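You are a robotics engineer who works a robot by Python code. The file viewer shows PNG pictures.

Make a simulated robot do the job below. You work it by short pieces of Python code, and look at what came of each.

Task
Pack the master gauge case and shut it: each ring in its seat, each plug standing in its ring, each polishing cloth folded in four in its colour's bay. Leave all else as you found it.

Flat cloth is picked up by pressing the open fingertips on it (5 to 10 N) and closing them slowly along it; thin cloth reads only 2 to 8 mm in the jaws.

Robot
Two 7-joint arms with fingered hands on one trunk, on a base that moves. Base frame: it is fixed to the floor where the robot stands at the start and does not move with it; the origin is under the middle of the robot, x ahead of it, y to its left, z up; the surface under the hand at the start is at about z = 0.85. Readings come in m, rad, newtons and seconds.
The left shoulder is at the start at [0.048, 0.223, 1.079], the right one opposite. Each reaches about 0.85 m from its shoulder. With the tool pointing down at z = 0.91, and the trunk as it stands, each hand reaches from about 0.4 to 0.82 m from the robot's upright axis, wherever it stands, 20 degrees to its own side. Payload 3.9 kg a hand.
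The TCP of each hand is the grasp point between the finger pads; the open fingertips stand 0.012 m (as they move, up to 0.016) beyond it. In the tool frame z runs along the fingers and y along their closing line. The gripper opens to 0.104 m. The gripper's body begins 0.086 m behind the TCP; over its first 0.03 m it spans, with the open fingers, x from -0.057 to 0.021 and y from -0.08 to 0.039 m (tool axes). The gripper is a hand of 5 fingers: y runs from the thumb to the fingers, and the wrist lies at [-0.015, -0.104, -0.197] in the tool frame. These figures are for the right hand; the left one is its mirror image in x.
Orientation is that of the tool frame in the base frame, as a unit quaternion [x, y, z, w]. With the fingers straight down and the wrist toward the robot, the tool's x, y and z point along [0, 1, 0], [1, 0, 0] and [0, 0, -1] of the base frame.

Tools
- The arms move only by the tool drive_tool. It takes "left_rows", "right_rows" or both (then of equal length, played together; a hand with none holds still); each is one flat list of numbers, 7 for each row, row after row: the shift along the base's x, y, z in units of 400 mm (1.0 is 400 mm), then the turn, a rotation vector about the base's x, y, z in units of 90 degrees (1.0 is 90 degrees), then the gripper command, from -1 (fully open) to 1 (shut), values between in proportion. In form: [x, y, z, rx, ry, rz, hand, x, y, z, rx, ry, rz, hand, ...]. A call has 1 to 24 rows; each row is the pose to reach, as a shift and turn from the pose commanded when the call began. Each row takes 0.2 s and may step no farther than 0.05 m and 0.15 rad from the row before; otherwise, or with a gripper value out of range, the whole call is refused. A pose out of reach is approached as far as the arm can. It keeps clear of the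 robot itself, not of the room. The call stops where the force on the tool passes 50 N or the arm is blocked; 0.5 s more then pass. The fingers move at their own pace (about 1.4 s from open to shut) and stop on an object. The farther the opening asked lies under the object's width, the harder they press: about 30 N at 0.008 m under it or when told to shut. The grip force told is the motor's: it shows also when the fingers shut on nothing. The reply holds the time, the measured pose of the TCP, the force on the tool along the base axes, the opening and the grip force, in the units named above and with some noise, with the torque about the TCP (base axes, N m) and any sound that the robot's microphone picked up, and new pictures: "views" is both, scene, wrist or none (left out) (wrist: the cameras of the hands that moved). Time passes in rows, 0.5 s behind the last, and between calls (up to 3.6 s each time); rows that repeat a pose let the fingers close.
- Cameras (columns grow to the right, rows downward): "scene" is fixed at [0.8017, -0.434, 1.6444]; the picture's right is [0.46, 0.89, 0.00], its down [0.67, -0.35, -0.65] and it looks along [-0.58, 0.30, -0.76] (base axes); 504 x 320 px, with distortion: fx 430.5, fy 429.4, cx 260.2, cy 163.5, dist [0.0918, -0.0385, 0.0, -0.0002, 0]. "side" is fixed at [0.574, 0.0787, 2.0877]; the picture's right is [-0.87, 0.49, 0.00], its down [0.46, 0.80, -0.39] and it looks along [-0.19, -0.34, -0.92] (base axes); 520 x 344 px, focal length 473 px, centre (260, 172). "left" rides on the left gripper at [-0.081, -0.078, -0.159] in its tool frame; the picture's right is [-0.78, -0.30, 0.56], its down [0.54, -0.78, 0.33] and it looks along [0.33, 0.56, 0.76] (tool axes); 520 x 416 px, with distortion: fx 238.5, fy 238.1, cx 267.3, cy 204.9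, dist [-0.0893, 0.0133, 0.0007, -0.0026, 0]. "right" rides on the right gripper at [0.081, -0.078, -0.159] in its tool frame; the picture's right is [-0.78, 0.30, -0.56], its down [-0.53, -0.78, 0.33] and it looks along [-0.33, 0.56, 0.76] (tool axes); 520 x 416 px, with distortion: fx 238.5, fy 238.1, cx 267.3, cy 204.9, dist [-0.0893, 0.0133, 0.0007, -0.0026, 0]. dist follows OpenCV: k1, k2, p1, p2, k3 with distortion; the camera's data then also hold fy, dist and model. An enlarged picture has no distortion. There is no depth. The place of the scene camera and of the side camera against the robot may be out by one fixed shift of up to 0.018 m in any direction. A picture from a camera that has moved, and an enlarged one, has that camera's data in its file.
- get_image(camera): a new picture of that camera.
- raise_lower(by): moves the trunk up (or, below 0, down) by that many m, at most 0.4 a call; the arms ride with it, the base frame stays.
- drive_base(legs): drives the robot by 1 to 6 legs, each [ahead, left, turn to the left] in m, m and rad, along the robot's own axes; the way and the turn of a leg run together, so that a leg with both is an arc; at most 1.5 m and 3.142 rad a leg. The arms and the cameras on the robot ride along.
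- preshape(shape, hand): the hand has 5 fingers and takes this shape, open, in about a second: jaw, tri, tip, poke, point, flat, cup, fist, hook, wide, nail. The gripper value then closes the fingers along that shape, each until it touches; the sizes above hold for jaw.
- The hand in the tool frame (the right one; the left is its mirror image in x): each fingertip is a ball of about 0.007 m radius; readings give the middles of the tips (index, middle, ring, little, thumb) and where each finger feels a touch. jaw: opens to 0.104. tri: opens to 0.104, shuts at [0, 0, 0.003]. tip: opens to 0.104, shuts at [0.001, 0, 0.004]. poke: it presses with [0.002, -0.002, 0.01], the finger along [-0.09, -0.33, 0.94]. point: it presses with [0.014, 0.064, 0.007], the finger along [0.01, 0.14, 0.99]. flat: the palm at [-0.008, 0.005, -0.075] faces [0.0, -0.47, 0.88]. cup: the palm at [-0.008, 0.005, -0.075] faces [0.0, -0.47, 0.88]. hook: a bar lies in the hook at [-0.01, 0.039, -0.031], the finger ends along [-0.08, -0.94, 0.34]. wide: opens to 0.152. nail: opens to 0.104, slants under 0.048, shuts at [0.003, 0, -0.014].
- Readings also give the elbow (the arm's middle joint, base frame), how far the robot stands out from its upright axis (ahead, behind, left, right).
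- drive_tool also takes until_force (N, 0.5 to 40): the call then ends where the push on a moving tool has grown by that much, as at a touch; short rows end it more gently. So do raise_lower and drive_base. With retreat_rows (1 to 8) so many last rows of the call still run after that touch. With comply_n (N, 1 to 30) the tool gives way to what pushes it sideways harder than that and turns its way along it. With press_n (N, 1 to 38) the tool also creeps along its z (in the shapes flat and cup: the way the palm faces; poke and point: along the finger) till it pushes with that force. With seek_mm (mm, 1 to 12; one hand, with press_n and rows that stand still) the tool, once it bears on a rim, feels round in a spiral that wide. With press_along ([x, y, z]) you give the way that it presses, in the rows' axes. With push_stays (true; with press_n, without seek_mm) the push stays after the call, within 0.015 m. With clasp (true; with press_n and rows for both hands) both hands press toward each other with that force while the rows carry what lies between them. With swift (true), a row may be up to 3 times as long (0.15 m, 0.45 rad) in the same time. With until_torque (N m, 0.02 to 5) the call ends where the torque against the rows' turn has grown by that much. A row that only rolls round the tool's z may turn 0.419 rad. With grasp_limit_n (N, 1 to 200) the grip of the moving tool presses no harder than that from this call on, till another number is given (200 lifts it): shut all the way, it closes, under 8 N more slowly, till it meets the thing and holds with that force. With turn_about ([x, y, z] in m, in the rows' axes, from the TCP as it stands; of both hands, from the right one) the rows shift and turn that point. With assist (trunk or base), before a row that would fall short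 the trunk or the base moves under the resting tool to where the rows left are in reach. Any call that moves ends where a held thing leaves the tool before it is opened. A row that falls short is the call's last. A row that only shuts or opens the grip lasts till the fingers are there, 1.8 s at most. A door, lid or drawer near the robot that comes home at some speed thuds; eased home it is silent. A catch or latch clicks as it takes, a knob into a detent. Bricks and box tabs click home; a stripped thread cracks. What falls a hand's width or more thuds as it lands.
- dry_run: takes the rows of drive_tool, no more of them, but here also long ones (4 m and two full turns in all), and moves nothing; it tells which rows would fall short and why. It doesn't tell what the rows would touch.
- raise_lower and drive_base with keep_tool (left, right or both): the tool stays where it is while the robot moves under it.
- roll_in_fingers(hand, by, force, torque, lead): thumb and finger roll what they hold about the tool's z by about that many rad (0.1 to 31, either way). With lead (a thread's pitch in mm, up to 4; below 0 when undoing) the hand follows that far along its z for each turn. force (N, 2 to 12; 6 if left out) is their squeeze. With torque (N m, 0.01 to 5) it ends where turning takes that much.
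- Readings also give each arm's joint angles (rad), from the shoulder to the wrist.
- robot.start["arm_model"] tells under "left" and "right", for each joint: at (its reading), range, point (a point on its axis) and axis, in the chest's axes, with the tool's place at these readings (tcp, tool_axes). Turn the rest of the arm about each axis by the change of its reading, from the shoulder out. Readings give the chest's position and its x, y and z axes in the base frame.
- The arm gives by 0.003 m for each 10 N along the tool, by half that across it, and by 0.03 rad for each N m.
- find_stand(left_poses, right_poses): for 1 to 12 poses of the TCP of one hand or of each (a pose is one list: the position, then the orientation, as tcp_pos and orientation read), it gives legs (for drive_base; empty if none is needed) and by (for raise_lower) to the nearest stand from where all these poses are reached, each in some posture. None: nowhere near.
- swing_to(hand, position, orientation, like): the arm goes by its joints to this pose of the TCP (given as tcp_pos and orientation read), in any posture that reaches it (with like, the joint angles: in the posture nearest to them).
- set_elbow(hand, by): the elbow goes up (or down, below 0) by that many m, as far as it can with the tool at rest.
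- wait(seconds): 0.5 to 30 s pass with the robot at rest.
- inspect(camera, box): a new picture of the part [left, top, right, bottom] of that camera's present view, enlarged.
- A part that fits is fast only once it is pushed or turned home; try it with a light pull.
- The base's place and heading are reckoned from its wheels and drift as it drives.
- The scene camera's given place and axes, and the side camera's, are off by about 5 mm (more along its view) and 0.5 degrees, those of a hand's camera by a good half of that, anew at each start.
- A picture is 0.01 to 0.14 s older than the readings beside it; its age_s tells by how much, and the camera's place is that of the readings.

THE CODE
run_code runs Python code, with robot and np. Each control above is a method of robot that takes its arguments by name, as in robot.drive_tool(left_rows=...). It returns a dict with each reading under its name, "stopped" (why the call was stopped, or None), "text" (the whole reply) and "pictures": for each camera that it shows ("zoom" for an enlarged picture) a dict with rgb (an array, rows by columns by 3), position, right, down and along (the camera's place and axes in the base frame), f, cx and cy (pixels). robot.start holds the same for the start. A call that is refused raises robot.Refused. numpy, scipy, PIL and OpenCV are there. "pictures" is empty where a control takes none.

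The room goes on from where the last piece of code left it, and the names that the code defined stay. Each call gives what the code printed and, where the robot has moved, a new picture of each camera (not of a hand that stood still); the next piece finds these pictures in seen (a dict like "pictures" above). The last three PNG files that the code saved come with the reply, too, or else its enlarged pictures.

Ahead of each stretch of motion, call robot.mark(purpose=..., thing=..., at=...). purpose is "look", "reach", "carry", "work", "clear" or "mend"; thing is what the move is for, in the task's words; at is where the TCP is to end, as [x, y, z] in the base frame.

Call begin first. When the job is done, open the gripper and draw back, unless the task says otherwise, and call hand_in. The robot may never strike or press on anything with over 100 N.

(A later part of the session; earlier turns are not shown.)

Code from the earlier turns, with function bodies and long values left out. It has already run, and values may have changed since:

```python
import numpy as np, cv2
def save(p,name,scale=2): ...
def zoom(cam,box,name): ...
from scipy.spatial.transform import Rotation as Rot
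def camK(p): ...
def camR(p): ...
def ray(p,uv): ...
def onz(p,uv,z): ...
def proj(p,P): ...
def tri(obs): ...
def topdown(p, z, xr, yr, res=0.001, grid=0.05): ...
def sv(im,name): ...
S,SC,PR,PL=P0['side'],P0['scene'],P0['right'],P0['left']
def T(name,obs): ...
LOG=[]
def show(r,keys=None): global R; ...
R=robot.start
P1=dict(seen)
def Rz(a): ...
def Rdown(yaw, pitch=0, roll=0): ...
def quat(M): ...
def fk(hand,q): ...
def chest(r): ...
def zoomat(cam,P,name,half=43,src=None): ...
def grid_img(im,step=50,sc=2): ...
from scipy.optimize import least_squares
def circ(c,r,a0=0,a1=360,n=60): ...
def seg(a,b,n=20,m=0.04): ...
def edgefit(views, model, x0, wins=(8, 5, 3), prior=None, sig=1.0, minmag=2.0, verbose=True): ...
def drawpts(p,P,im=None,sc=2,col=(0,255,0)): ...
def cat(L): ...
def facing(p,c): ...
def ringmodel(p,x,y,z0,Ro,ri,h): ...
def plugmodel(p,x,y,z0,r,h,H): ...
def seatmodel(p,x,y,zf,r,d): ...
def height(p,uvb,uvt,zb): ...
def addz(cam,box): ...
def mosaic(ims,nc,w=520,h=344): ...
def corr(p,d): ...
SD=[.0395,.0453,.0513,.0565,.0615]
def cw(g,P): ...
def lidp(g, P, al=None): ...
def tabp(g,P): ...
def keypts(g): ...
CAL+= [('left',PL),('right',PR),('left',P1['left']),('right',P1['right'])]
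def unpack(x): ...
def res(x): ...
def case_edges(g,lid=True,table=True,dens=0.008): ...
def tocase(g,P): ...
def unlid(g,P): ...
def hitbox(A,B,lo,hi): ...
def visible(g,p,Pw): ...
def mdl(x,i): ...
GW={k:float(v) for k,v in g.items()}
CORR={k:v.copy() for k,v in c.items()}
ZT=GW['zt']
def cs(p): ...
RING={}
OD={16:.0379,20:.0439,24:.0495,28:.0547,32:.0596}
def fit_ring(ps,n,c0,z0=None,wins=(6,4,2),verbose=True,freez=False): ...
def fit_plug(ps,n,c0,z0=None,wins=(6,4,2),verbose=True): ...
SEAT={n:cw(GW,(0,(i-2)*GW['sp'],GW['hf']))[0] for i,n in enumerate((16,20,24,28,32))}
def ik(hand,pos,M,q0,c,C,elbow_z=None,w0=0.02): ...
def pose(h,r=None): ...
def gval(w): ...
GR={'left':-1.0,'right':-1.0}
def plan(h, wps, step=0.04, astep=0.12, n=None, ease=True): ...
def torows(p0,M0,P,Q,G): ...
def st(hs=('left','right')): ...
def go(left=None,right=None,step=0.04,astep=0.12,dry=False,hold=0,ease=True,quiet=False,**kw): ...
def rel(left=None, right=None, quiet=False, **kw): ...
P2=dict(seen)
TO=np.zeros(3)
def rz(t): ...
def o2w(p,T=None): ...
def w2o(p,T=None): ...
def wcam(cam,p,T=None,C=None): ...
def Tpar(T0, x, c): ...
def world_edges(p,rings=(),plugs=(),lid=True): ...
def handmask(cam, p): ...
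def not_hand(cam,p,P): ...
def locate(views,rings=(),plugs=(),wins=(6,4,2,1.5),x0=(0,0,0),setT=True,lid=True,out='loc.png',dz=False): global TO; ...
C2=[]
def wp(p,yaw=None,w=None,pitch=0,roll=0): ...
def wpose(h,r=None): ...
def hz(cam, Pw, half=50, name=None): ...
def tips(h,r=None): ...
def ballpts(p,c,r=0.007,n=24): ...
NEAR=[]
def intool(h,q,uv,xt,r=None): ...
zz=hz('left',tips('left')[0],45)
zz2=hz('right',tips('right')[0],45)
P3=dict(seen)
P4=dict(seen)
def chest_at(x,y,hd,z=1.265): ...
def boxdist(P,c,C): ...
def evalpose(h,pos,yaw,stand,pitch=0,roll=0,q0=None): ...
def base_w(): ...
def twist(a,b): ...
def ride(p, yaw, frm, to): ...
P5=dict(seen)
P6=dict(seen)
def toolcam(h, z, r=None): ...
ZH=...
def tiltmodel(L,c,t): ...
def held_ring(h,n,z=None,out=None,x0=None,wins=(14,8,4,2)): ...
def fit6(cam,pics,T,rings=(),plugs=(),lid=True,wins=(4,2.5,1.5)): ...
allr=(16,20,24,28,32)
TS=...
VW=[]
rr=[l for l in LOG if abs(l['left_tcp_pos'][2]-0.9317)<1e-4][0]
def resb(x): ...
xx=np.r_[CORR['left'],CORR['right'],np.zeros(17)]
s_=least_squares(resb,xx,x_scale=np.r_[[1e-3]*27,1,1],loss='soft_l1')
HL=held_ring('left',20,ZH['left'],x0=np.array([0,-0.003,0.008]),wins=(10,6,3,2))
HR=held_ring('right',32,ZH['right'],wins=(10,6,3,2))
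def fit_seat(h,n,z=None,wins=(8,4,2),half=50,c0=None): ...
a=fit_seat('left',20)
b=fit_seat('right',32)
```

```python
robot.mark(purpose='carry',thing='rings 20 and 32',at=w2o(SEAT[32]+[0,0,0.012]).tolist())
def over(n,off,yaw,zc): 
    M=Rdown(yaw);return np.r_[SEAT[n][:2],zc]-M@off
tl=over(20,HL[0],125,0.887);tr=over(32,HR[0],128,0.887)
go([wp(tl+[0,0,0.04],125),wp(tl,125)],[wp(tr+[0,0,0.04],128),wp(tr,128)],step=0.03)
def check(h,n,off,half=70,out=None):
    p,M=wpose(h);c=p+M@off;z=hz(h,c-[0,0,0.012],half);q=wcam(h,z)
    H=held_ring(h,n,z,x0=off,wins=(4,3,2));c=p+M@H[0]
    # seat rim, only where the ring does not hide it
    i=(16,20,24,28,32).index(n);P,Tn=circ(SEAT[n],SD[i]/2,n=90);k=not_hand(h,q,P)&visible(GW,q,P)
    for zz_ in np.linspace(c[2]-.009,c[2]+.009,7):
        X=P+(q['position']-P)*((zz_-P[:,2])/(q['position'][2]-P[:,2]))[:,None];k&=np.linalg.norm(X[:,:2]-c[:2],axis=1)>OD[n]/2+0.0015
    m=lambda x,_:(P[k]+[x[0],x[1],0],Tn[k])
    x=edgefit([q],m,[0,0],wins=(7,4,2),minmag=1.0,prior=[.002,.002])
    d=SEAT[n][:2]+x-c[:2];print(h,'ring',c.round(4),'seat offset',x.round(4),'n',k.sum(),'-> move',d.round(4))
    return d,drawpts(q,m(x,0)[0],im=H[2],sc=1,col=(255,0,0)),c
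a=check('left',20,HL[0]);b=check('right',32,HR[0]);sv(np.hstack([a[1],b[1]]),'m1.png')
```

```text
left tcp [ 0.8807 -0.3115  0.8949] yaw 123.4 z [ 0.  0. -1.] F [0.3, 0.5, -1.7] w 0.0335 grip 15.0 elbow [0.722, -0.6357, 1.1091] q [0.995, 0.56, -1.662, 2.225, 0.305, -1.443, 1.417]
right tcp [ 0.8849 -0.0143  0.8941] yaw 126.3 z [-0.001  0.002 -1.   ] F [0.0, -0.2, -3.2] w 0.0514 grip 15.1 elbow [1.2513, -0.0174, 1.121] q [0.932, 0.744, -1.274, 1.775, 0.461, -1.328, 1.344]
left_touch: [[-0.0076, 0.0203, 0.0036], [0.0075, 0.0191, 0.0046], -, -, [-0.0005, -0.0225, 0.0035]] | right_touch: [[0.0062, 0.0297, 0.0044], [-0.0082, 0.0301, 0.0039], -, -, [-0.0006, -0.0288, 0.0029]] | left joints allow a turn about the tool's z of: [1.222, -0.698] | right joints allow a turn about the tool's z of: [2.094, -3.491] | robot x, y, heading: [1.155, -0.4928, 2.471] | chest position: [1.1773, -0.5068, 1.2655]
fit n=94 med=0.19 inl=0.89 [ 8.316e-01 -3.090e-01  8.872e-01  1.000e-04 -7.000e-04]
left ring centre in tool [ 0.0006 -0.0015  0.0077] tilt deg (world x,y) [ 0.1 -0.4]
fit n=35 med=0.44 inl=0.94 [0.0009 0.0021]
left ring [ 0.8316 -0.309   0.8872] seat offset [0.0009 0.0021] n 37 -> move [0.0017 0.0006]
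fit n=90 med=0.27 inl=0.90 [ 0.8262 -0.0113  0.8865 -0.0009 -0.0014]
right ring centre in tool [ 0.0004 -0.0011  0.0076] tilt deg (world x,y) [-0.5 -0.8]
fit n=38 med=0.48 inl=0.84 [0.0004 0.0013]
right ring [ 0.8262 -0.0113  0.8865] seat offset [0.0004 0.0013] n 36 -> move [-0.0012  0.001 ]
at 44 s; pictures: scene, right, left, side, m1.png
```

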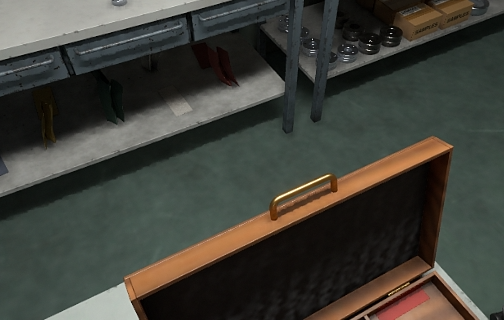

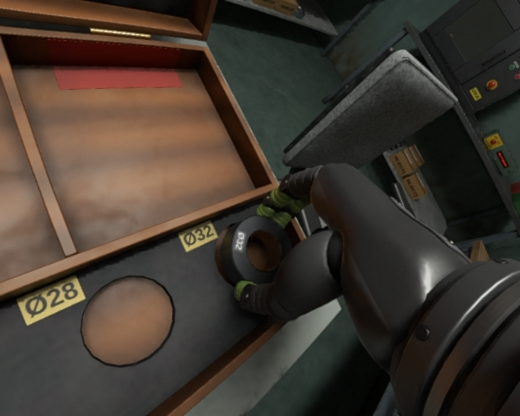

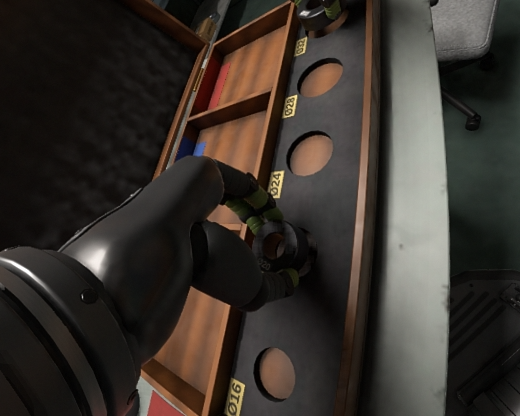

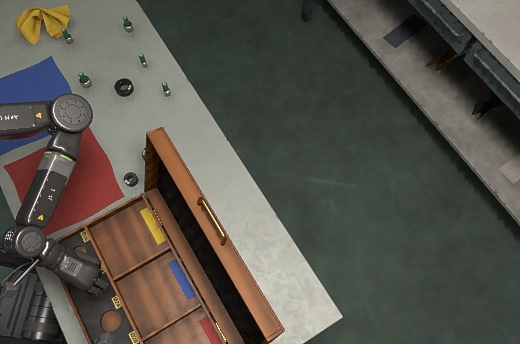

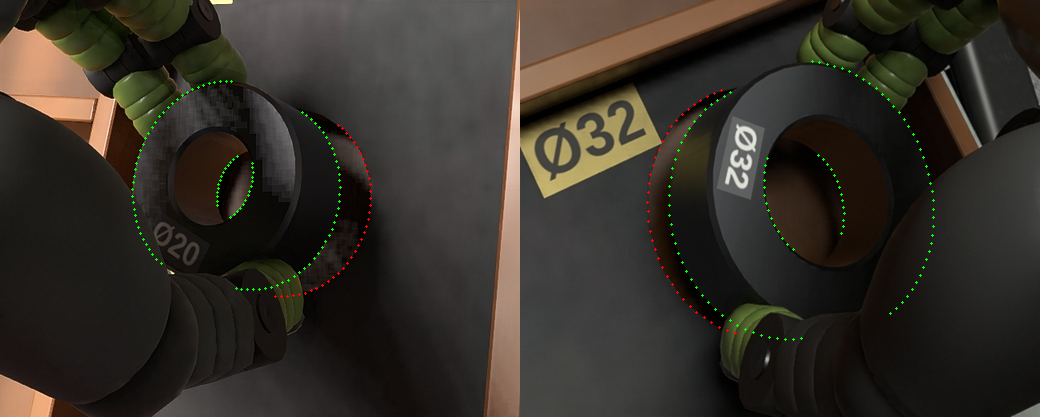

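```python
def dW(d): return (np.array(d,float)@rz(TO[2]))
def lower(h,d,depth,f=4,n=None,first=0.004,**kw):
    n=n or max(2,int(np.ceil(depth/0.004)));o=dW([d[0],d[1],0])
    rows=[(o[0],o[1],-first*0.5)]+[(o[0],o[1],-first*0.5-(depth-first*0.5)*(k+1)/n) for k in range(n)]
    return rel(**{h:rows},until_force=f,**kw)
lower('left',a[0],0.021)
print('ring bottom',wpose('left')[0][2]-0.0072-0.009,R['left_torque'])
```

```text
STOPPED: stopped in row 6 (left hand): the force on the tool changed by as much as was asked; the commanded pose now lies on the row's line, as far along as the tool got
left tcp [ 0.8835 -0.3124  0.8838] yaw 123.4 z [ 0.002  0.001 -1.   ] F [0.9, 0.4, -1.2] w 0.0334 grip 15.0 elbow [0.7286, -0.633, 1.1009] q [0.97, 0.553, -1.672, 2.203, 0.274, -1.429, 1.419]
left_touch: [[-0.0077, 0.0199, 0.0038], [0.0076, 0.0189, 0.0041], -, -, [-0.0004, -0.0225, 0.0024]] | right_touch: [[0.007, 0.0303, 0.0036], [-0.0082, 0.0295, 0.0031], -, -, [-0.0002, -0.028, 0.0025]] | left joints allow a turn about the tool's z of: [1.222, -0.698] | robot x, y, heading: [1.155, -0.4928, 2.471] | chest position: [1.1774, -0.5069, 1.2654] | stopped in row 6 (left hand): the force on the tool changed by as much as was asked; the commanded pose now lies on the row's line, as far along as the tool got
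ring bottom 0.8676 [-0.01, -0.02, 0.01]
at 46 s; pictures: scene, left, side
```

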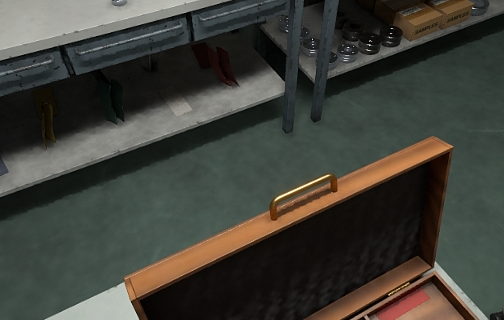

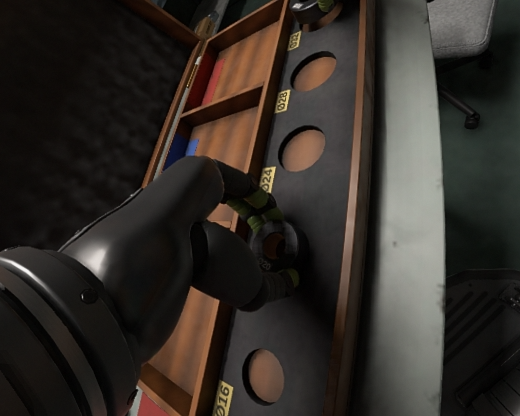

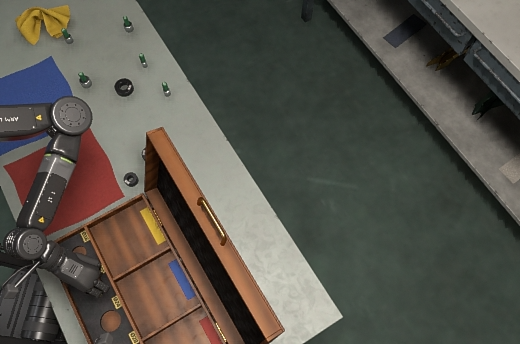

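```python
lower('right',b[0],0.020)
print('ring bottom',wpose('right')[0][2]-0.0074-0.009,R['right_torque'])
sv(np.hstack([hz('left',SEAT[20],70)['rgb'],hz('right',SEAT[32],70)['rgb']]),'m1.png')
```

```text
STOPPED: stopped in row 6 (right hand): the force on the tool changed by as much as was asked; the commanded pose now lies on the row's line, as far along as the tool got
right tcp [ 0.8835 -0.0132  0.8785] yaw 126.3 z [ 0.001  0.004 -1.   ] F [-0.6, -0.5, -1.4] w 0.0514 grip 15.2 elbow [1.2486, -0.0186, 1.1164] q [0.909, 0.731, -1.279, 1.742, 0.435, -1.299, 1.347]
left_touch: [[-0.0077, 0.0203, 0.004], [0.0073, 0.0187, 0.0039], -, -, [-0.0022, -0.0228, 0.0034]] | right_touch: [[0.007, 0.0301, 0.0044], [-0.0088, 0.0302, 0.0057], -, -, [-0.0001, -0.0277, 0.0032]] | right joints allow a turn about the tool's z of: [2.269, -3.491] | robot x, y, heading: [1.155, -0.4928, 2.471] | chest position: [1.1777, -0.5072, 1.2654] | stopped in row 6 (right hand): the force on the tool changed by as much as was asked; the commanded pose now lies on the row's line, as far along as the tool got
ring bottom 0.8621 [0.05, 0.0, 0.02]
at 48 s; pictures: scene, right, side, m1.png
```

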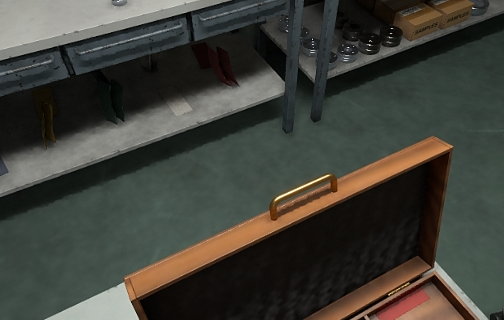

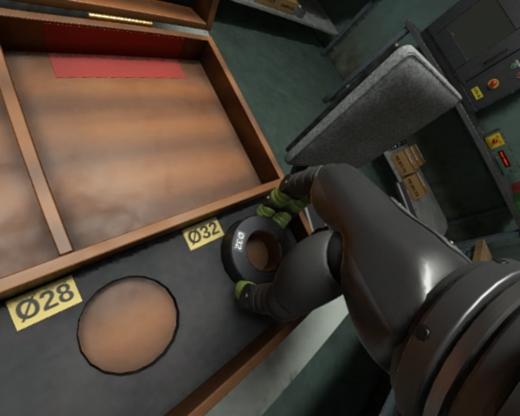

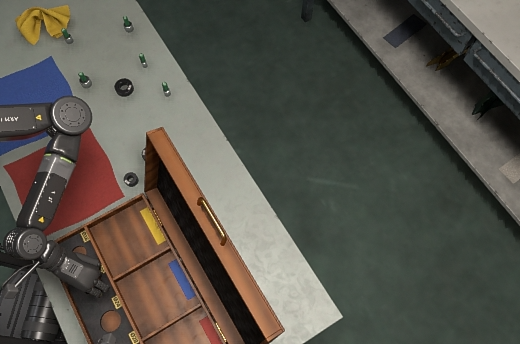

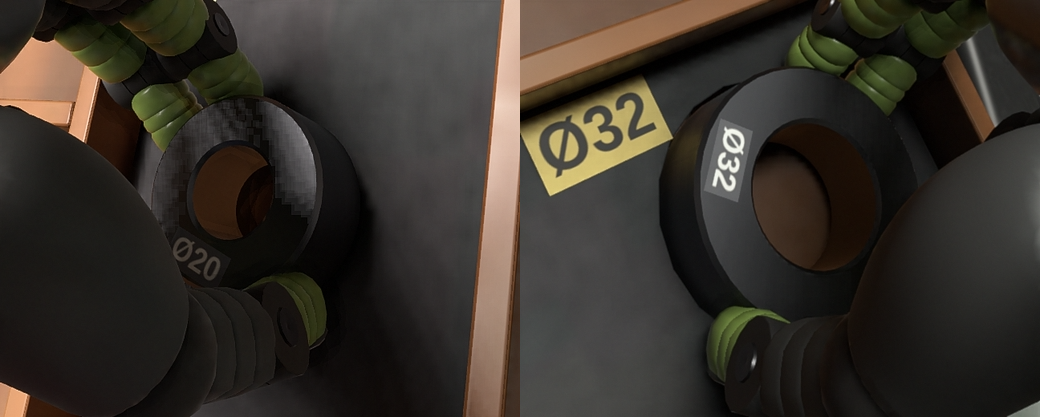

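```python
def bright(im,gm=0.55): return (255*(np.asarray(im).astype(float)/255)**gm).astype(np.uint8)
z=hz('left',SEAT[20],48);q=wcam('left',z)
H=held_ring('left',20,z,x0=np.array([0.001,-0.0025,0.0072]),wins=(8,5,3,2))
im=bright(z['rgb']);im2=drawpts(q,circ(SEAT[20],SD[1]/2,n=72)[0],im=im.copy(),sc=1,col=(255,0,0))
zr_=hz('right',SEAT[20],40)
sv(mosaic([im,im2,H[2],bright(hz('side',SEAT[20],43)['rgb'])],2,h=417),'m1.png')
p,M=wpose('left');print(p+M@H[0],SEAT[20])
```

```text
fit n=88 med=0.27 inl=0.85 [ 8.364e-01 -3.104e-01  8.764e-01  4.000e-04 -5.000e-04]
left ring centre in tool [-0.0009 -0.0029  0.0074] tilt deg (world x,y) [ 0.2 -0.3]
[ 0.83636409 -0.3103954   0.87640858] [ 0.83236243 -0.31054102  0.86682209]
at 48 s; pictures: m1.png
```

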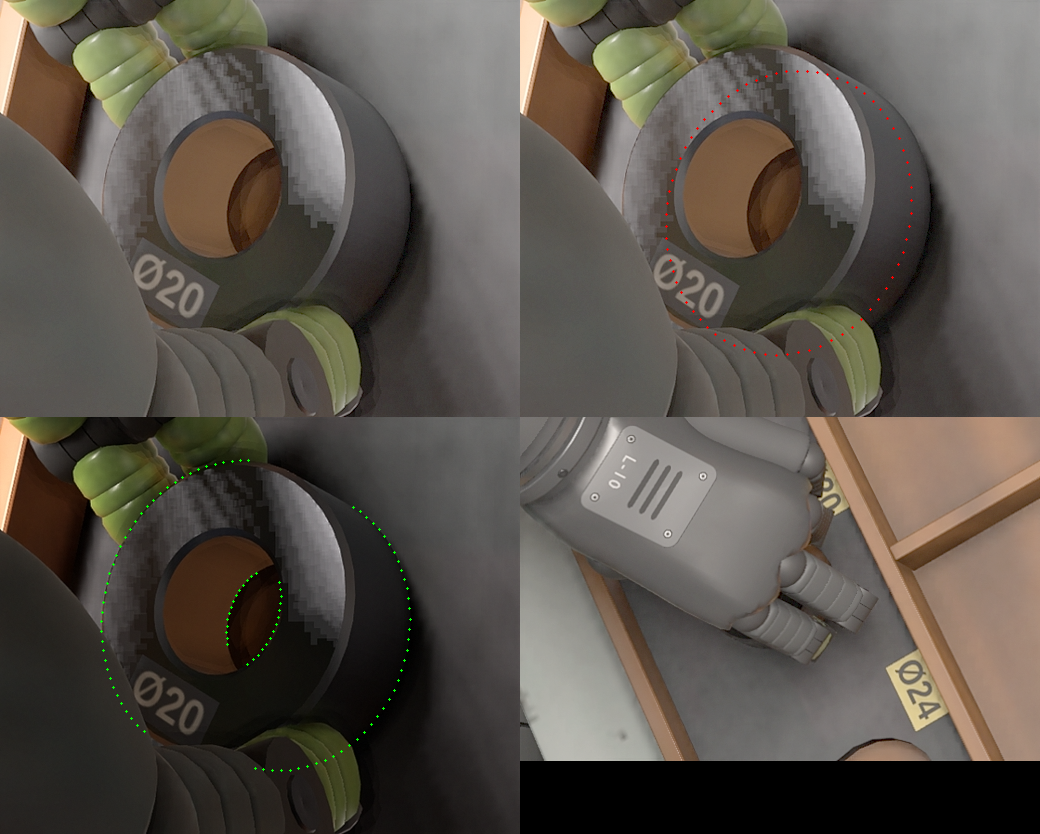

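```python
def regcam(h,Pw,half=150,rings=(),plugs=(),excl=(),out=None,free=(0,1,2,5),wins=(8,4,2,1.5),verbose=True):
    # camera of hand h, shifted so that the case's edges fit; returns a function that moves any picture of the same moment
    zs=[hz(h,Pw,half),robot.get_image(camera=h)['pictures'][h]];Q=[wcam(h,z) for z in zs];E=[];tcp=wpose(h)[0]
    for q in Q:
        P,Tn=world_edges(q,rings,plugs,lid=False);uv=proj(q,P);H,W=q['rgb'].shape[:2]
        k=not_hand(h,q,P)&(uv[:,0]>4)&(uv[:,0]<W-4)&(uv[:,1]>4)&(uv[:,1]<H-4)&(np.linalg.norm(P-Pw,axis=1)<0.3)
        d=tcp-q['position'];v=P-q['position'];k&=(v@d)/np.linalg.norm(v,axis=1)/np.linalg.norm(d)<np.cos(0.19)
        for n in excl:k&=np.linalg.norm(P[:,:2]-SEAT[n][:2],axis=1)>0.036
        E.append((P[k],Tn[k]))
    def mv(q,x):
        r=dict(q);Rm=Rot.from_rotvec(np.array(x[3:6])*4).as_matrix();r['position']=Rm@(q['position']-tcp)+tcp+x[:3]
        for k in('right','down','along'):r[k]=Rm@q[k]
        return r
    x=edgefit([(lambda x,q=q:mv(q,x)) for q in Q],lambda x,i:E[i],np.zeros(6),wins=wins,sig=0.8,prior=[.001,.001,.001,.0003,.0003,.0003],verbose=verbose,minmag=1.5)
    if out is not None: out.append(drawpts(mv(Q[0],x),E[0][0],sc=1))
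    return lambda z:mv(wcam(h,z),x)
def ring_in(q,n,c,wins=(8,5,3,2),tilt=True):
    def m(x,i): return tiltmodel(ringmodel(q,x[0],x[1],x[2]-0.009,OD[n]/2,n/2000+.00025,.018),x[:3],x[3:5]*10)
    x=edgefit([q],m,np.r_[c,0,0],wins=wins,prior=[.002,.002,.0015]+[.003 if tilt else 1e-5]*2,minmag=1.0)
    return x[:3],np.degrees(x[3:5]*10),drawpts(q,m(x,0)[0],sc=1)
ims=[]
for h,n,off in(('left',20,np.array([0,-0.0028,0.0073])),('right',32,HR[0])):
    f=regcam(h,SEAT[n],out=ims);p,M=wpose(h);z=hz(h,p+M@off,52);q=f(z)
    c0=p+M@off+(q['position']-wcam(h,z)['position'])
    c,t,im=ring_in(q,n,c0);ims.append(im);print(h,'ring-seat',(c-SEAT[n]-[0,0,.009]).round(4),t.round(1),'in cam',(camR(q)@(c-q['position'])).round(4))
for h,n,H_ in(('left',20,HL),('right',32,HR)):
    q=toolcam(h,ZH[h],[l for l in LOG if abs(l['left_tcp_pos'][2]-0.9849)<1e-4][-1]);print('before, in cam',(camR(q)@(H_[0]-q['position'])).round(4))
sv(mosaic(ims,2,h=417),'m1.png')
```

```text
fit n=533 med=0.25 inl=0.92 [-0.0009 -0.0002 -0.0001 -0.0002  0.0001 -0.0001]
fit n=86 med=0.27 inl=0.83 [ 8.354e-01 -3.106e-01  8.763e-01 -3.000e-04 -4.000e-04]
left ring-seat [ 0.003  -0.0001  0.0005] [-0.2 -0.2] in cam [0.0112 0.035  0.1942]
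fit n=299 med=0.25 inl=0.97 [-0.0001 -0.0002  0.0008  0.0001 -0.0005  0.0004]
fit n=89 med=0.57 inl=0.79 [ 8.247e-01 -1.000e-02  8.706e-01  1.000e-04 -1.500e-03]
right ring-seat [ 0.0001  0.0015 -0.0053] [ 0.1 -0.8] in cam [-0.008   0.0394  0.1994]
before, in cam [0.0102 0.0356 0.1956]
before, in cam [-0.0076  0.0395  0.1976]
at 48 s; pictures: m1.png
```

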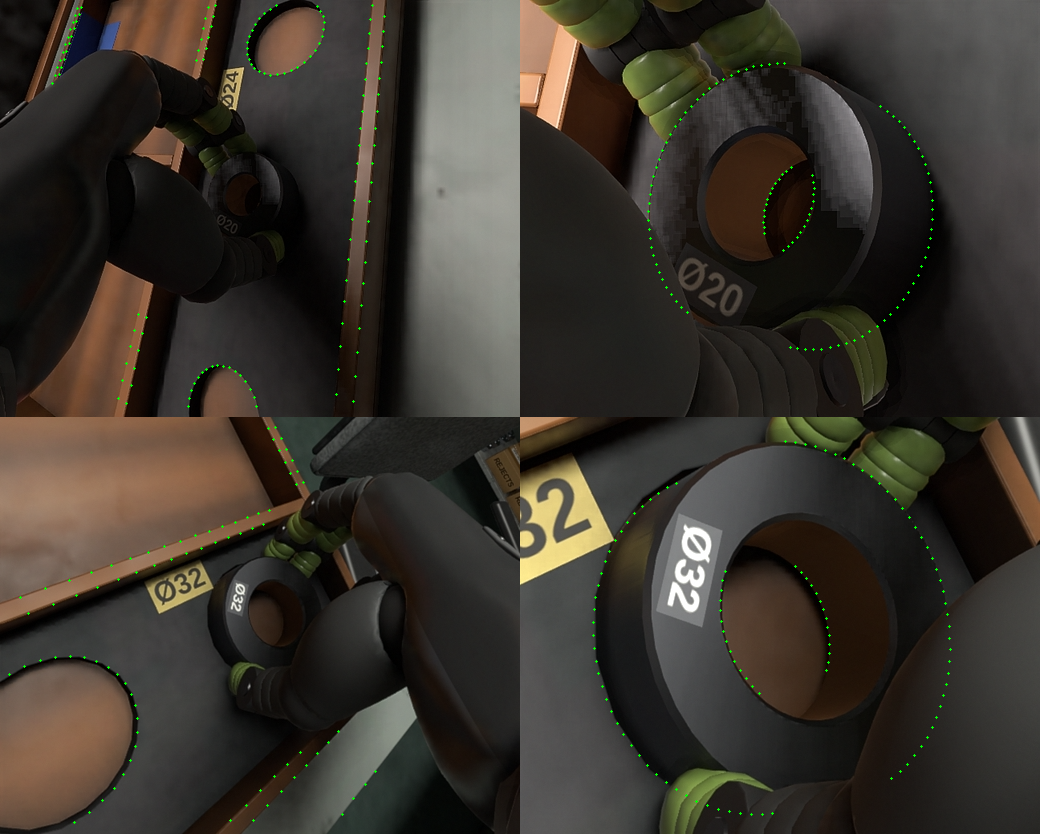

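```python
o=dW([-0.003,0.0,0])
rel(left=[(o[0],o[1],0.0005),(o[0],o[1],0.0003),(o[0],o[1],-0.003),(o[0],o[1],-0.006),(o[0],o[1],-0.009)],until_force=4)
print('ring bottom',wpose('left')[0][2]-0.0073-0.009,R['left_torque'])
def ringcheck(h,n,off,ims=None,excl=()):
    f=regcam(h,SEAT[n],out=ims,excl=excl);p,M=wpose(h);z=hz(h,p+M@off,52);q=f(z)
    c0=p+M@off+(q['position']-wcam(h,z)['position'])
    c,t,im=ring_in(q,n,c0)
    if ims is not None:ims.append(im)
    d=c-SEAT[n]-[0,0,.009];print(h,'ring-seat',d.round(4),'tilt',t.round(1),'in cam',(camR(q)@(c-q['position'])).round(4));return d
ims=[];d=ringcheck('left',20,np.array([0,-0.0028,0.0073]),ims);sv(np.hstack(ims),'m1.png')
```

```text
STOPPED: stopped in row 5 (left hand): the force on the tool changed by as much as was asked; the commanded pose now lies on the row's line, as far along as the tool got
left tcp [ 0.8796 -0.3121  0.8783] yaw 123.4 z [ 0.  0. -1.] F [0.7, 0.0, -2.3] w 0.0335 grip 15.1 elbow [0.726, -0.6351, 1.0992] q [0.962, 0.559, -1.672, 2.19, 0.265, -1.412, 1.414]
left_touch: [[-0.0084, 0.0197, 0.0033], [0.0068, 0.0181, 0.0041], -, -, [-0.0017, -0.023, 0.0031]] | right_touch: [[0.0061, 0.029, 0.0042], [-0.0091, 0.03, 0.0051], -, -, [0.0, -0.0286, 0.0024]] | left joints allow a turn about the tool's z of: [1.222, -0.698] | robot x, y, heading: [1.155, -0.4928, 2.471] | chest position: [1.1774, -0.507, 1.2654] | stopped in row 5 (left hand): the force on the tool changed by as much as was asked; the commanded pose now lies on the row's line, as far along as the tool got
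ring bottom 0.862 [-0.03, -0.04, 0.02]
fit n=523 med=0.25 inl=0.94 [-0.0004  0.0001  0.0004 -0.0004  0.0007  0.0001]
fit n=84 med=0.38 inl=0.80 [ 8.315e-01 -3.108e-01  8.706e-01 -5.000e-04  1.000e-03]
left ring-seat [-0.0009 -0.0002 -0.0053] tilt [-0.3  0.6] in cam [0.0108 0.0358 0.1957]
at 50 s; pictures: scene, left, side, m1.png
```

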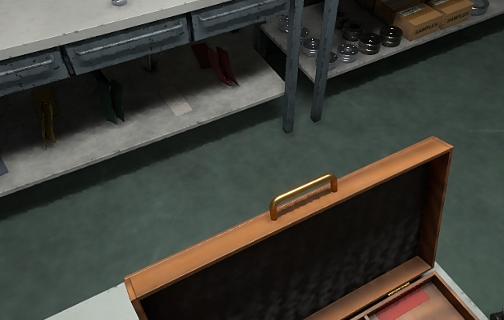

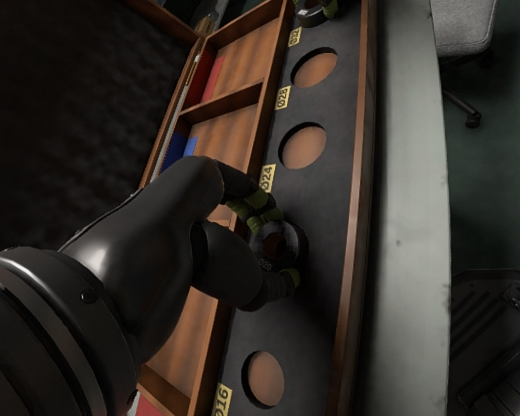

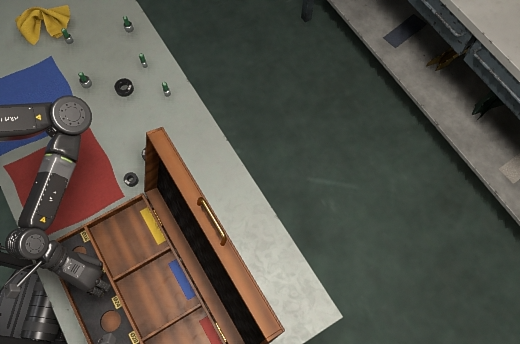

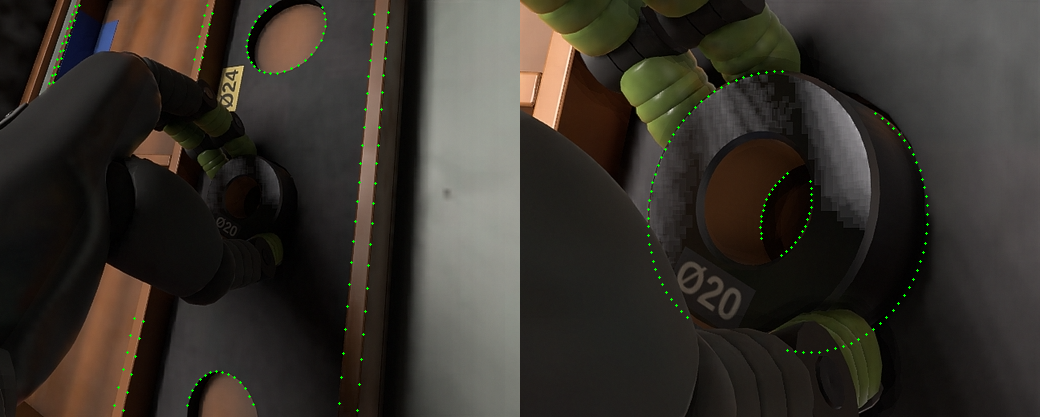

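```python
def go(left=None,right=None,step=0.04,astep=0.12,dry=False,hold=0,ease=True,quiet=False,pre=None,post=None,**kw):
    W={h:w for h,w in (('left',left),('right',right)) if w is not None}
    G0_=dict(GR)
    if pre:
        for h in pre: GR[h]=pre[h]
    PL_={h:plan(h,w,step,astep,ease=ease) for h,w in W.items()};N=max(len(v[0]) for v in PL_.values())
    PL_={h:plan(h,w,step,astep,n=N,ease=ease) for h,w in W.items()}
    base={h:pose(h) for h in W}
    if pre:
        PL_={h:(np.vstack([base[h][0],P]),Rot.concatenate([Rot.from_matrix(base[h][1]),Q]),np.r_[GR[h],G]) for h,(P,Q,G) in PL_.items()};N+=1
    if hold: PL_={h:(np.vstack([P]+[P[-1:]]*hold),Rot.concatenate([Q]+[Q[-1]]*hold),np.r_[G,[G[-1]]*hold]) for h,(P,Q,G) in PL_.items()};N+=hold
    if post:
        PL_={h:(np.vstack([P,P[-1:]]),Rot.concatenate([Q,Q[-1]]),np.r_[G,post.get(h,G[-1])]) for h,(P,Q,G) in PL_.items()};N+=1
    if dry:
        GR.update(G0_);k=np.unique(np.linspace(0,N-1,min(N,24)).round().astype(int))
        print(N,'rows;',robot.dry_run(**{h+'_rows':torows(*base[h],PL_[h][0][k],PL_[h][1][k],PL_[h][2][k]) for h in W})['text'].split('\nleft fingertips')[0].split('\nright fingertips')[0]);return
    nch=int(np.ceil(N/24));cuts=np.linspace(0,N,nch+1).round().astype(int)
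    for a,b in zip(cuts[:-1],cuts[1:]):
        r=show(robot.drive_tool(**{h+'_rows':torows(*base[h],PL_[h][0][a:b],PL_[h][1][a:b],PL_[h][2][a:b]) for h in W},**kw))
        for h in W: base[h]=(PL_[h][0][b-1],PL_[h][1][b-1].as_matrix());GR[h]=float(PL_[h][2][b-1])
        if r['stopped']:break
    if not quiet: st(tuple(W))
    return r
def here(h,d=(0,0,0)): return wpose(h)[0]+np.array(d,float)
robot.mark(purpose='clear',thing='rings 20 and 32',at=w2o(here('left',(0,0,0.05))).tolist())
go([wp(here('left',(0,0,0.05)),125)],[wp(here('right',(0,0,0.05)),128)],pre={'left':gval(0.046),'right':gval(0.061)},step=0.025)
sv(np.hstack([bright(hz('left',SEAT[20],70)['rgb']),bright(hz('right',SEAT[32],70)['rgb'])]),'m1.png')
```

```text
left tcp [ 0.8804 -0.3137  0.9287] yaw 123.4 z [ 0.001  0.002 -1.   ] F [0.8, 0.7, 0.2] w 0.0451 grip 0.1 elbow [0.7197, -0.6294, 1.1176] q [1.025, 0.559, -1.59, 2.288, 0.382, -1.52, 1.389]
right tcp [ 0.8848 -0.0139  0.9294] yaw 126.3 z [-0.001  0.004 -1.   ] F [-1.0, 0.1, 0.1] w 0.0627 grip 0.0 elbow [1.2502, -0.0132, 1.1302] q [0.969, 0.759, -1.227, 1.831, 0.511, -1.401, 1.311]
left joints allow a turn about the tool's z of: [4.363, -1.396] | right joints allow a turn about the tool's z of: [2.094, -3.665] | robot x, y, heading: [1.155, -0.4928, 2.471] | chest position: [1.1778, -0.5073, 1.2654]
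at 52 s; pictures: scene, right, left, side, m1.png
```

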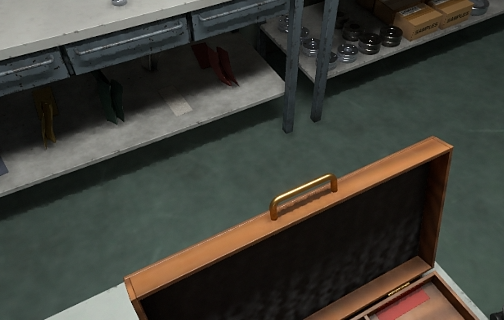

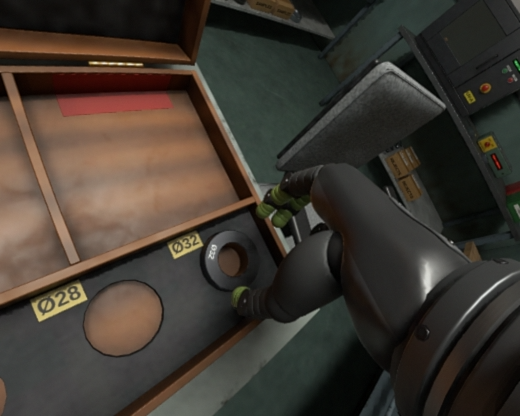

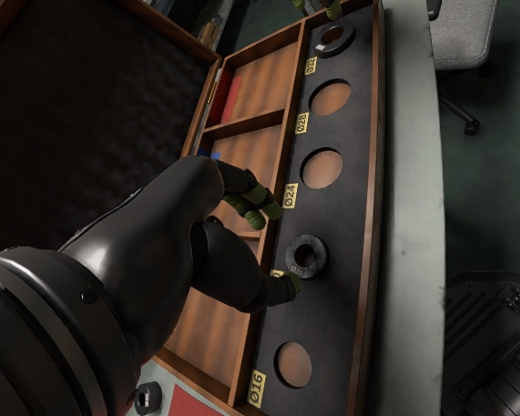

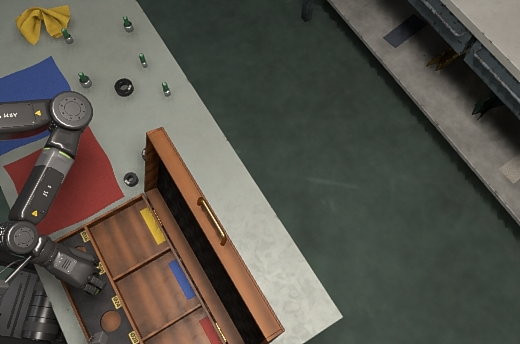

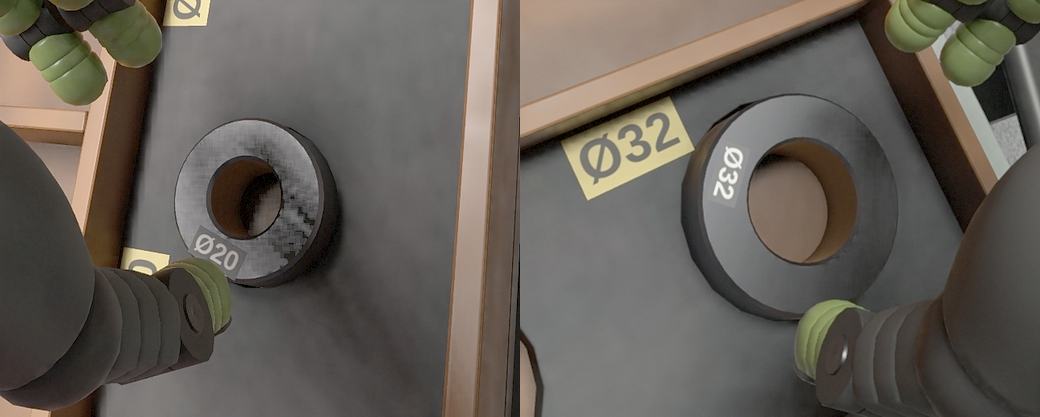

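```python
robot.mark(purpose='reach',thing='ring 16',at=w2o(np.r_[RING[16],0.867]).tolist())
L=[wp([0.73,-0.43,0.935],145,0.055),wp([0.675,-0.525,0.93],160,0.062),wp(np.r_[RING[16]+[0.001,0],0.905],160,0.062)]
Rr=[wp([0.93,0.02,0.99],145),wp([1.06,0.07,1.02],160)]
go(L,Rr,dry=True)
go(L,Rr)
def ring_on_table(h,n,ims=None):
    z=hz(h,np.r_[RING[n],0.86],60);q=wcam(h,z)
    x=fit_ring([q],n,RING[n],wins=(12,8,4,2),freez=True);print('ring',n,'seen minus known',(x-np.r_[RING[n],ZT]).round(4))
    if ims is not None: ims.append(drawpts(q,ringmodel(q,*x,OD[n]/2,n/2000,.018)[0],sc=1))
    return x
ims=[];x=ring_on_table('left',16,ims);sv(np.hstack(ims),'m1.png')
```

```text
10 rows; every row is in reach
left tcp [ 0.6742 -0.5314  0.905 ] yaw 158.0 z [-0.001 -0.006 -1.   ] F [-0.6, -0.6, 0.9] w 0.062 grip 0.1 elbow [0.762, -0.8671, 1.2153] q [0.892, 1.367, -1.485, 2.272, 0.38, -1.124, 1.546]
right tcp [1.1203 0.0595 1.0204] yaw 158.2 z [-0.002 -0.001 -1.   ] F [0.1, 0.6, -0.8] w 0.0627 grip 0.0 elbow [1.4993, -0.0617, 1.2908] q [0.902, 1.707, -1.131, 2.084, 1.428, -0.693, 0.173]
left joints allow a turn about the tool's z of: [0.698, -1.745] | right joints allow a turn about the tool's z of: [2.443, -3.142] | robot x, y, heading: [1.155, -0.4928, 2.471] | chest position: [1.1798, -0.5093, 1.266]
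fit n=100 med=0.31 inl=0.80 [ 0.6322 -0.5354  0.8484]
ring 16 seen minus known [ 0.0004  0.001  -0.0013]
at 55 s; pictures: scene, right, left, side, m1.png
```

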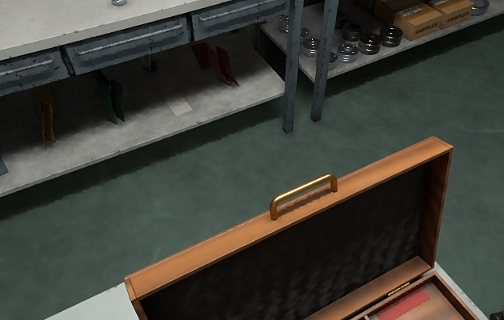

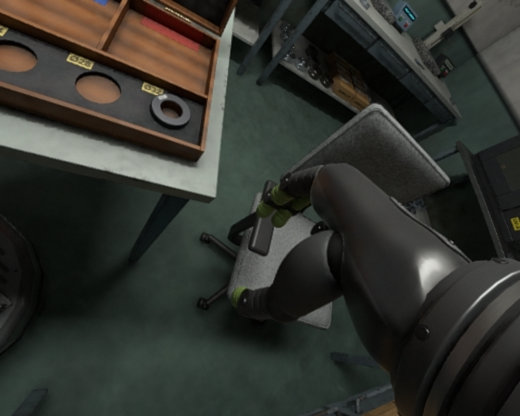

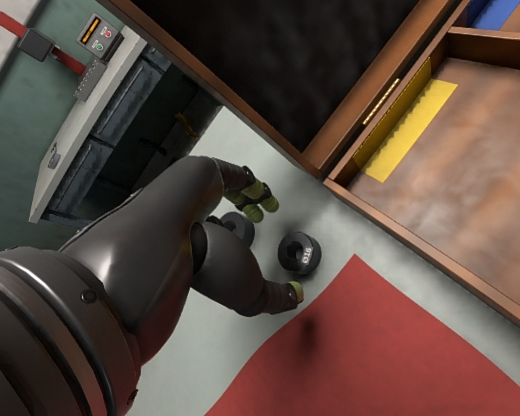

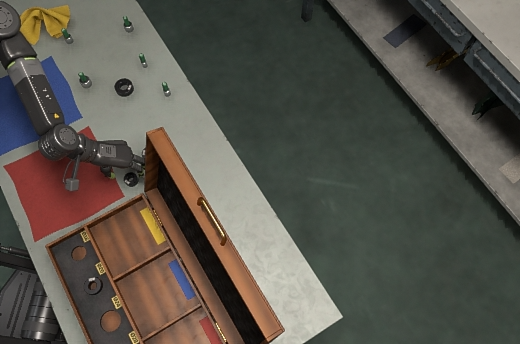

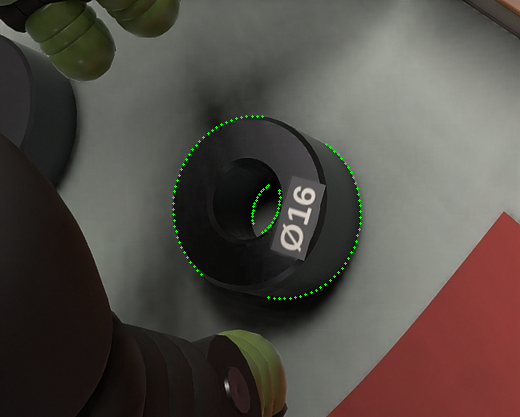

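```python
def grasp_ring(n,x,yaw,h='left'):
    t=np.r_[x[:2],0.867]-Rdown(yaw)@np.array([0.0008,-0.0018,0])
    go(**{h:[wp(t,yaw)]},step=0.02,hold=1,post={h:1.0},grasp_limit_n=15)
    print(R[h+'_fingertips'])
grasp_ring(16,x,160)
```

```text
left tcp [ 0.6734 -0.5321  0.8666] yaw 158.1 z [ 0.004  0.001 -1.   ] F [0.6, 1.0, 0.0] w 0.0299 grip 10.4 elbow [0.7532, -0.8538, 1.2018] q [0.876, 1.318, -1.581, 2.187, 0.274, -1.056, 1.628]
left_mean force: [-0.03, -0.08, 0.12] | left_touch: [[-0.0067, 0.0165, 0.0045], [0.0058, 0.0161, 0.0041], -, -, [-0.0007, -0.0188, 0.0028]] | right_mean force: [-0.05, -0.23, 0.04] | left joints allow a turn about the tool's z of: [0.698, -1.745] | robot x, y, heading: [1.155, -0.4928, 2.471] | chest position: [1.1797, -0.5094, 1.2659]
[[-0.009, 0.0204, 0.0037], [0.0092, 0.0205, 0.0035], [0.0233, -0.0071, -0.0616], [0.0357, -0.0073, -0.0669], [-0.0003, -0.0245, 0.0024]]
at 58 s; pictures: scene, left, side
```

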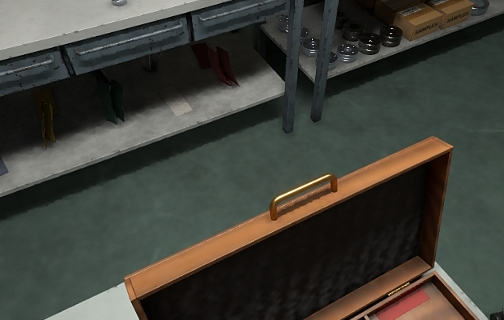

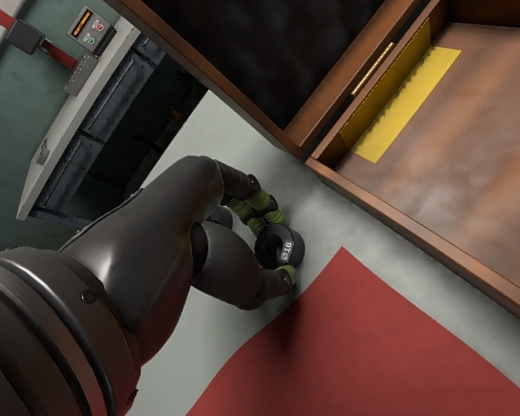

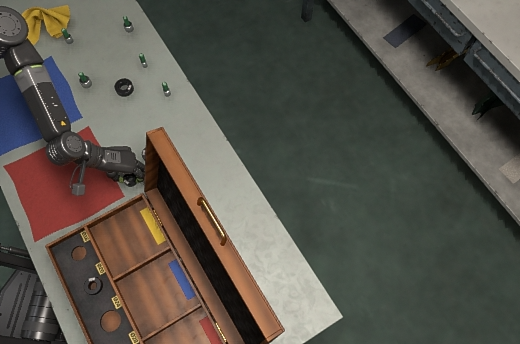

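```python
print(R['time'], GR); st()
OFF=np.array([0.0006,-0.0025,0.0075])
def seat_path(n,yaw,vias,zc=0.885):
    t=over(n,OFF,yaw,zc);return vias+[wp(t+[0,0,0.028],yaw),wp(t,yaw)]
L=seat_path(16,135,[wp(here('left',(0.004,0,0.045)),160),wp([0.73,-0.47,0.93],148)])
go(L,dry=True)
print(evalpose('left',SEAT[16]+[0,0,.055],135,(1.111,-0.48,143.4)))
```

```text
58.3 {'left': 1.0, 'right': -0.17307692307692313}
left tcp [ 0.6734 -0.5321  0.8666] yaw 158.1 z [ 0.004  0.001 -1.   ] F [0.6, 1.0, 0.0] w 0.0299 grip 10.4 elbow [0.7532, -0.8538, 1.2018] q [0.876, 1.318, -1.581, 2.187, 0.274, -1.056, 1.628]
right tcp [1.1202 0.0593 1.0205] yaw 158.2 z [-0.003  0.001 -1.   ] F [-0.7, -0.3, 0.5] w 0.0627 grip 0.0 elbow [1.5006, -0.0599, 1.2907] q [0.902, 1.709, -1.131, 2.086, 1.428, -0.693, 0.173]
left_mean force: [-0.03, -0.08, 0.12] | left_touch: [[-0.0067, 0.0165, 0.0045], [0.0058, 0.0161, 0.0041], -, -, [-0.0007, -0.0188, 0.0028]] | right_mean force: [-0.05, -0.23, 0.04] | left joints allow a turn about the tool's z of: [0.698, -1.745] | robot x, y, heading: [1.155, -0.4928, 2.471] | chest position: [1.1797, -0.5094, 1.2659]
10 rows; left hand would fall short: row 7, 8, 9 (row 7: joint 4 at its end (1 is at the shoulder); short by 0.046 m and 0.07 rad; another posture of the arm reaches the last pose; with assist the robot looks for a place from which the rows are in reach)
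{'q': array([ 0.72,  0.76, -1.47,  2.51,  0.16, -1.69,  1.41]), 'err': np.float64(0.0064), 'ext': np.float64(0.234), 'self': np.float64(0.105), 'lim': np.float64(0.0), 'elbow': array([ 0.71, -0.72,  1.08])}
at 58 s; pictures: scene, side
```

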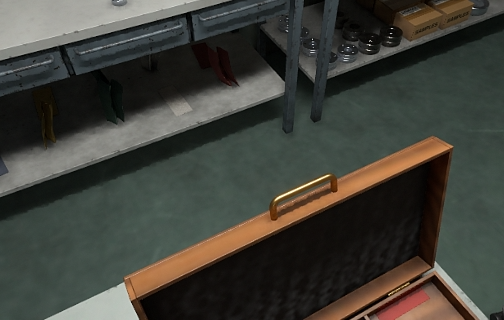

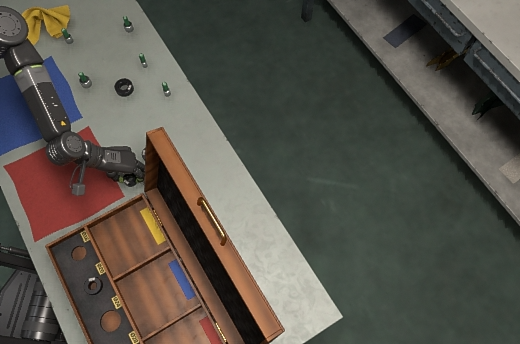

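```python
stand=(1.111,-0.48,143.4)
for yaw in (50,70,90,110,135,150,165,180):
    print(yaw,[ (e['q'].tolist(),float(e['err'])) for e in [evalpose('left',SEAT[16]+[0,0,dz],yaw,stand) for dz in (0.045,0.075)]])
for yaw in (60,80,150):
    L=[wp(here('left',(0.004,0,0.045)),160),wp([0.72,-0.45,0.915],(160+yaw)/2),wp([0.79,-0.40,0.912],yaw),wp(over(16,OFF,yaw,0.902),yaw),wp(over(16,OFF,yaw,0.885),yaw)]
    print(yaw);go(L,dry=True)
```

```text
50 [([0.89, 0.99, -1.39, 2.22, 1.36, -0.91, -0.53], 0.0001), ([0.92, 1.0, -1.32, 2.27, 1.4, -0.97, -0.49], 0.0001)]
70 [([0.98, 1.05, -1.57, 2.34, 0.96, -0.78, 0.08], 0.0001), ([1.0, 1.06, -1.48, 2.39, 1.04, -0.85, 0.07], 0.0001)]
90 [([0.87, 1.03, -1.53, 2.43, 0.56, -0.93, 0.62], 0.0), ([0.93, 1.05, -1.48, 2.49, 0.65, -0.99, 0.62], 0.0)]
110 [([0.75, 0.95, -1.48, 2.5, 0.29, -1.23, 1.02], 0.0), ([0.89, 0.95, -1.49, 2.51, 0.45, -1.25, 1.03], 0.0134)]
135 [([0.66, 0.77, -1.46, 2.51, 0.11, -1.66, 1.39], 0.0), ([0.82, 0.72, -1.49, 2.51, 0.28, -1.74, 1.44], 0.0181)]
150 [([0.62, 0.65, -1.44, 2.48, 0.06, -1.9, 1.57], 0.0), ([0.74, 0.6, -1.44, 2.51, 0.19, -2.01, 1.62], 0.0083)]
165 [([1.1, 0.5, -1.88, 2.43, 0.42, -2.01, 2.27], 0.0002), ([1.26, 0.46, -1.92, 2.49, 0.6, -2.01, 2.38], 0.0002)]
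180 [([1.28, 0.36, -2.0, 2.36, 0.74, -2.01, 2.71], 0.0001), ([1.38, 0.34, -1.98, 2.41, 0.87, -2.01, 2.76], 0.0001)]
60
20 rows; every row is in reach
80
17 rows; every row is in reach
150
10 rows; every row is in reach
at 58 s; pictures: scene, side
```

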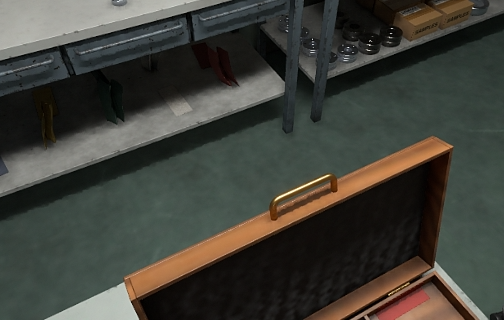

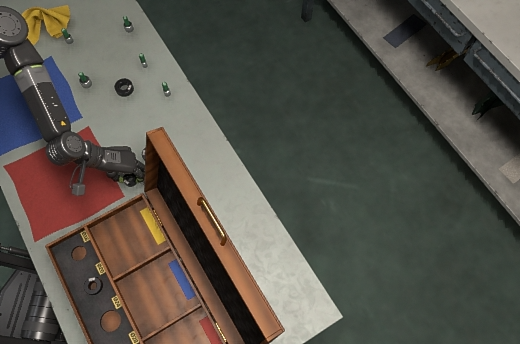

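```python
robot.mark(purpose='carry',thing='ring 16',at=w2o(SEAT[16]+[0,0,0.012]).tolist())
yaw=150
L=[wp(here('left',(0.004,0,0.045)),160),wp([0.72,-0.46,0.916],155),wp([0.79,-0.41,0.914],yaw),wp(over(16,OFF,yaw,0.902),yaw),wp(over(16,OFF,yaw,0.882),yaw)]
go(L,step=0.03)
ims=[];d=ringcheck('left',16,OFF,ims,excl=(20,32));sv(np.hstack(ims),'m1.png')
```

```text
left tcp [ 0.8786 -0.4114  0.8888] yaw 148.2 z [-0.002 -0.001 -1.   ] F [0.0, 0.7, -1.8] w 0.0299 grip 15.1 elbow [0.742, -0.6884, 1.0828] q [0.817, 0.681, -1.696, 2.426, 0.101, -1.799, 1.775]
left_touch: [[-0.007, 0.0161, 0.0044], [0.0055, 0.0158, 0.0037], -, -, [-0.0003, -0.0195, 0.0026]] | left joints allow a turn about the tool's z of: [1.571, -0.175] | robot x, y, heading: [1.155, -0.4928, 2.471] | chest position: [1.1803, -0.5079, 1.2652]
fit n=346 med=0.28 inl=0.91 [-0.0011 -0.0017 -0.0011  0.0011  0.0011 -0.0003]
fit n=104 med=0.39 inl=0.76 [ 0.8329 -0.4109  0.8792 -0.0042  0.0026]
left ring-seat [-0.002  -0.0007  0.0033] tilt [-2.4  1.5] in cam [0.0103 0.0358 0.1955]
at 61 s; pictures: scene, left, side, m1.png
```

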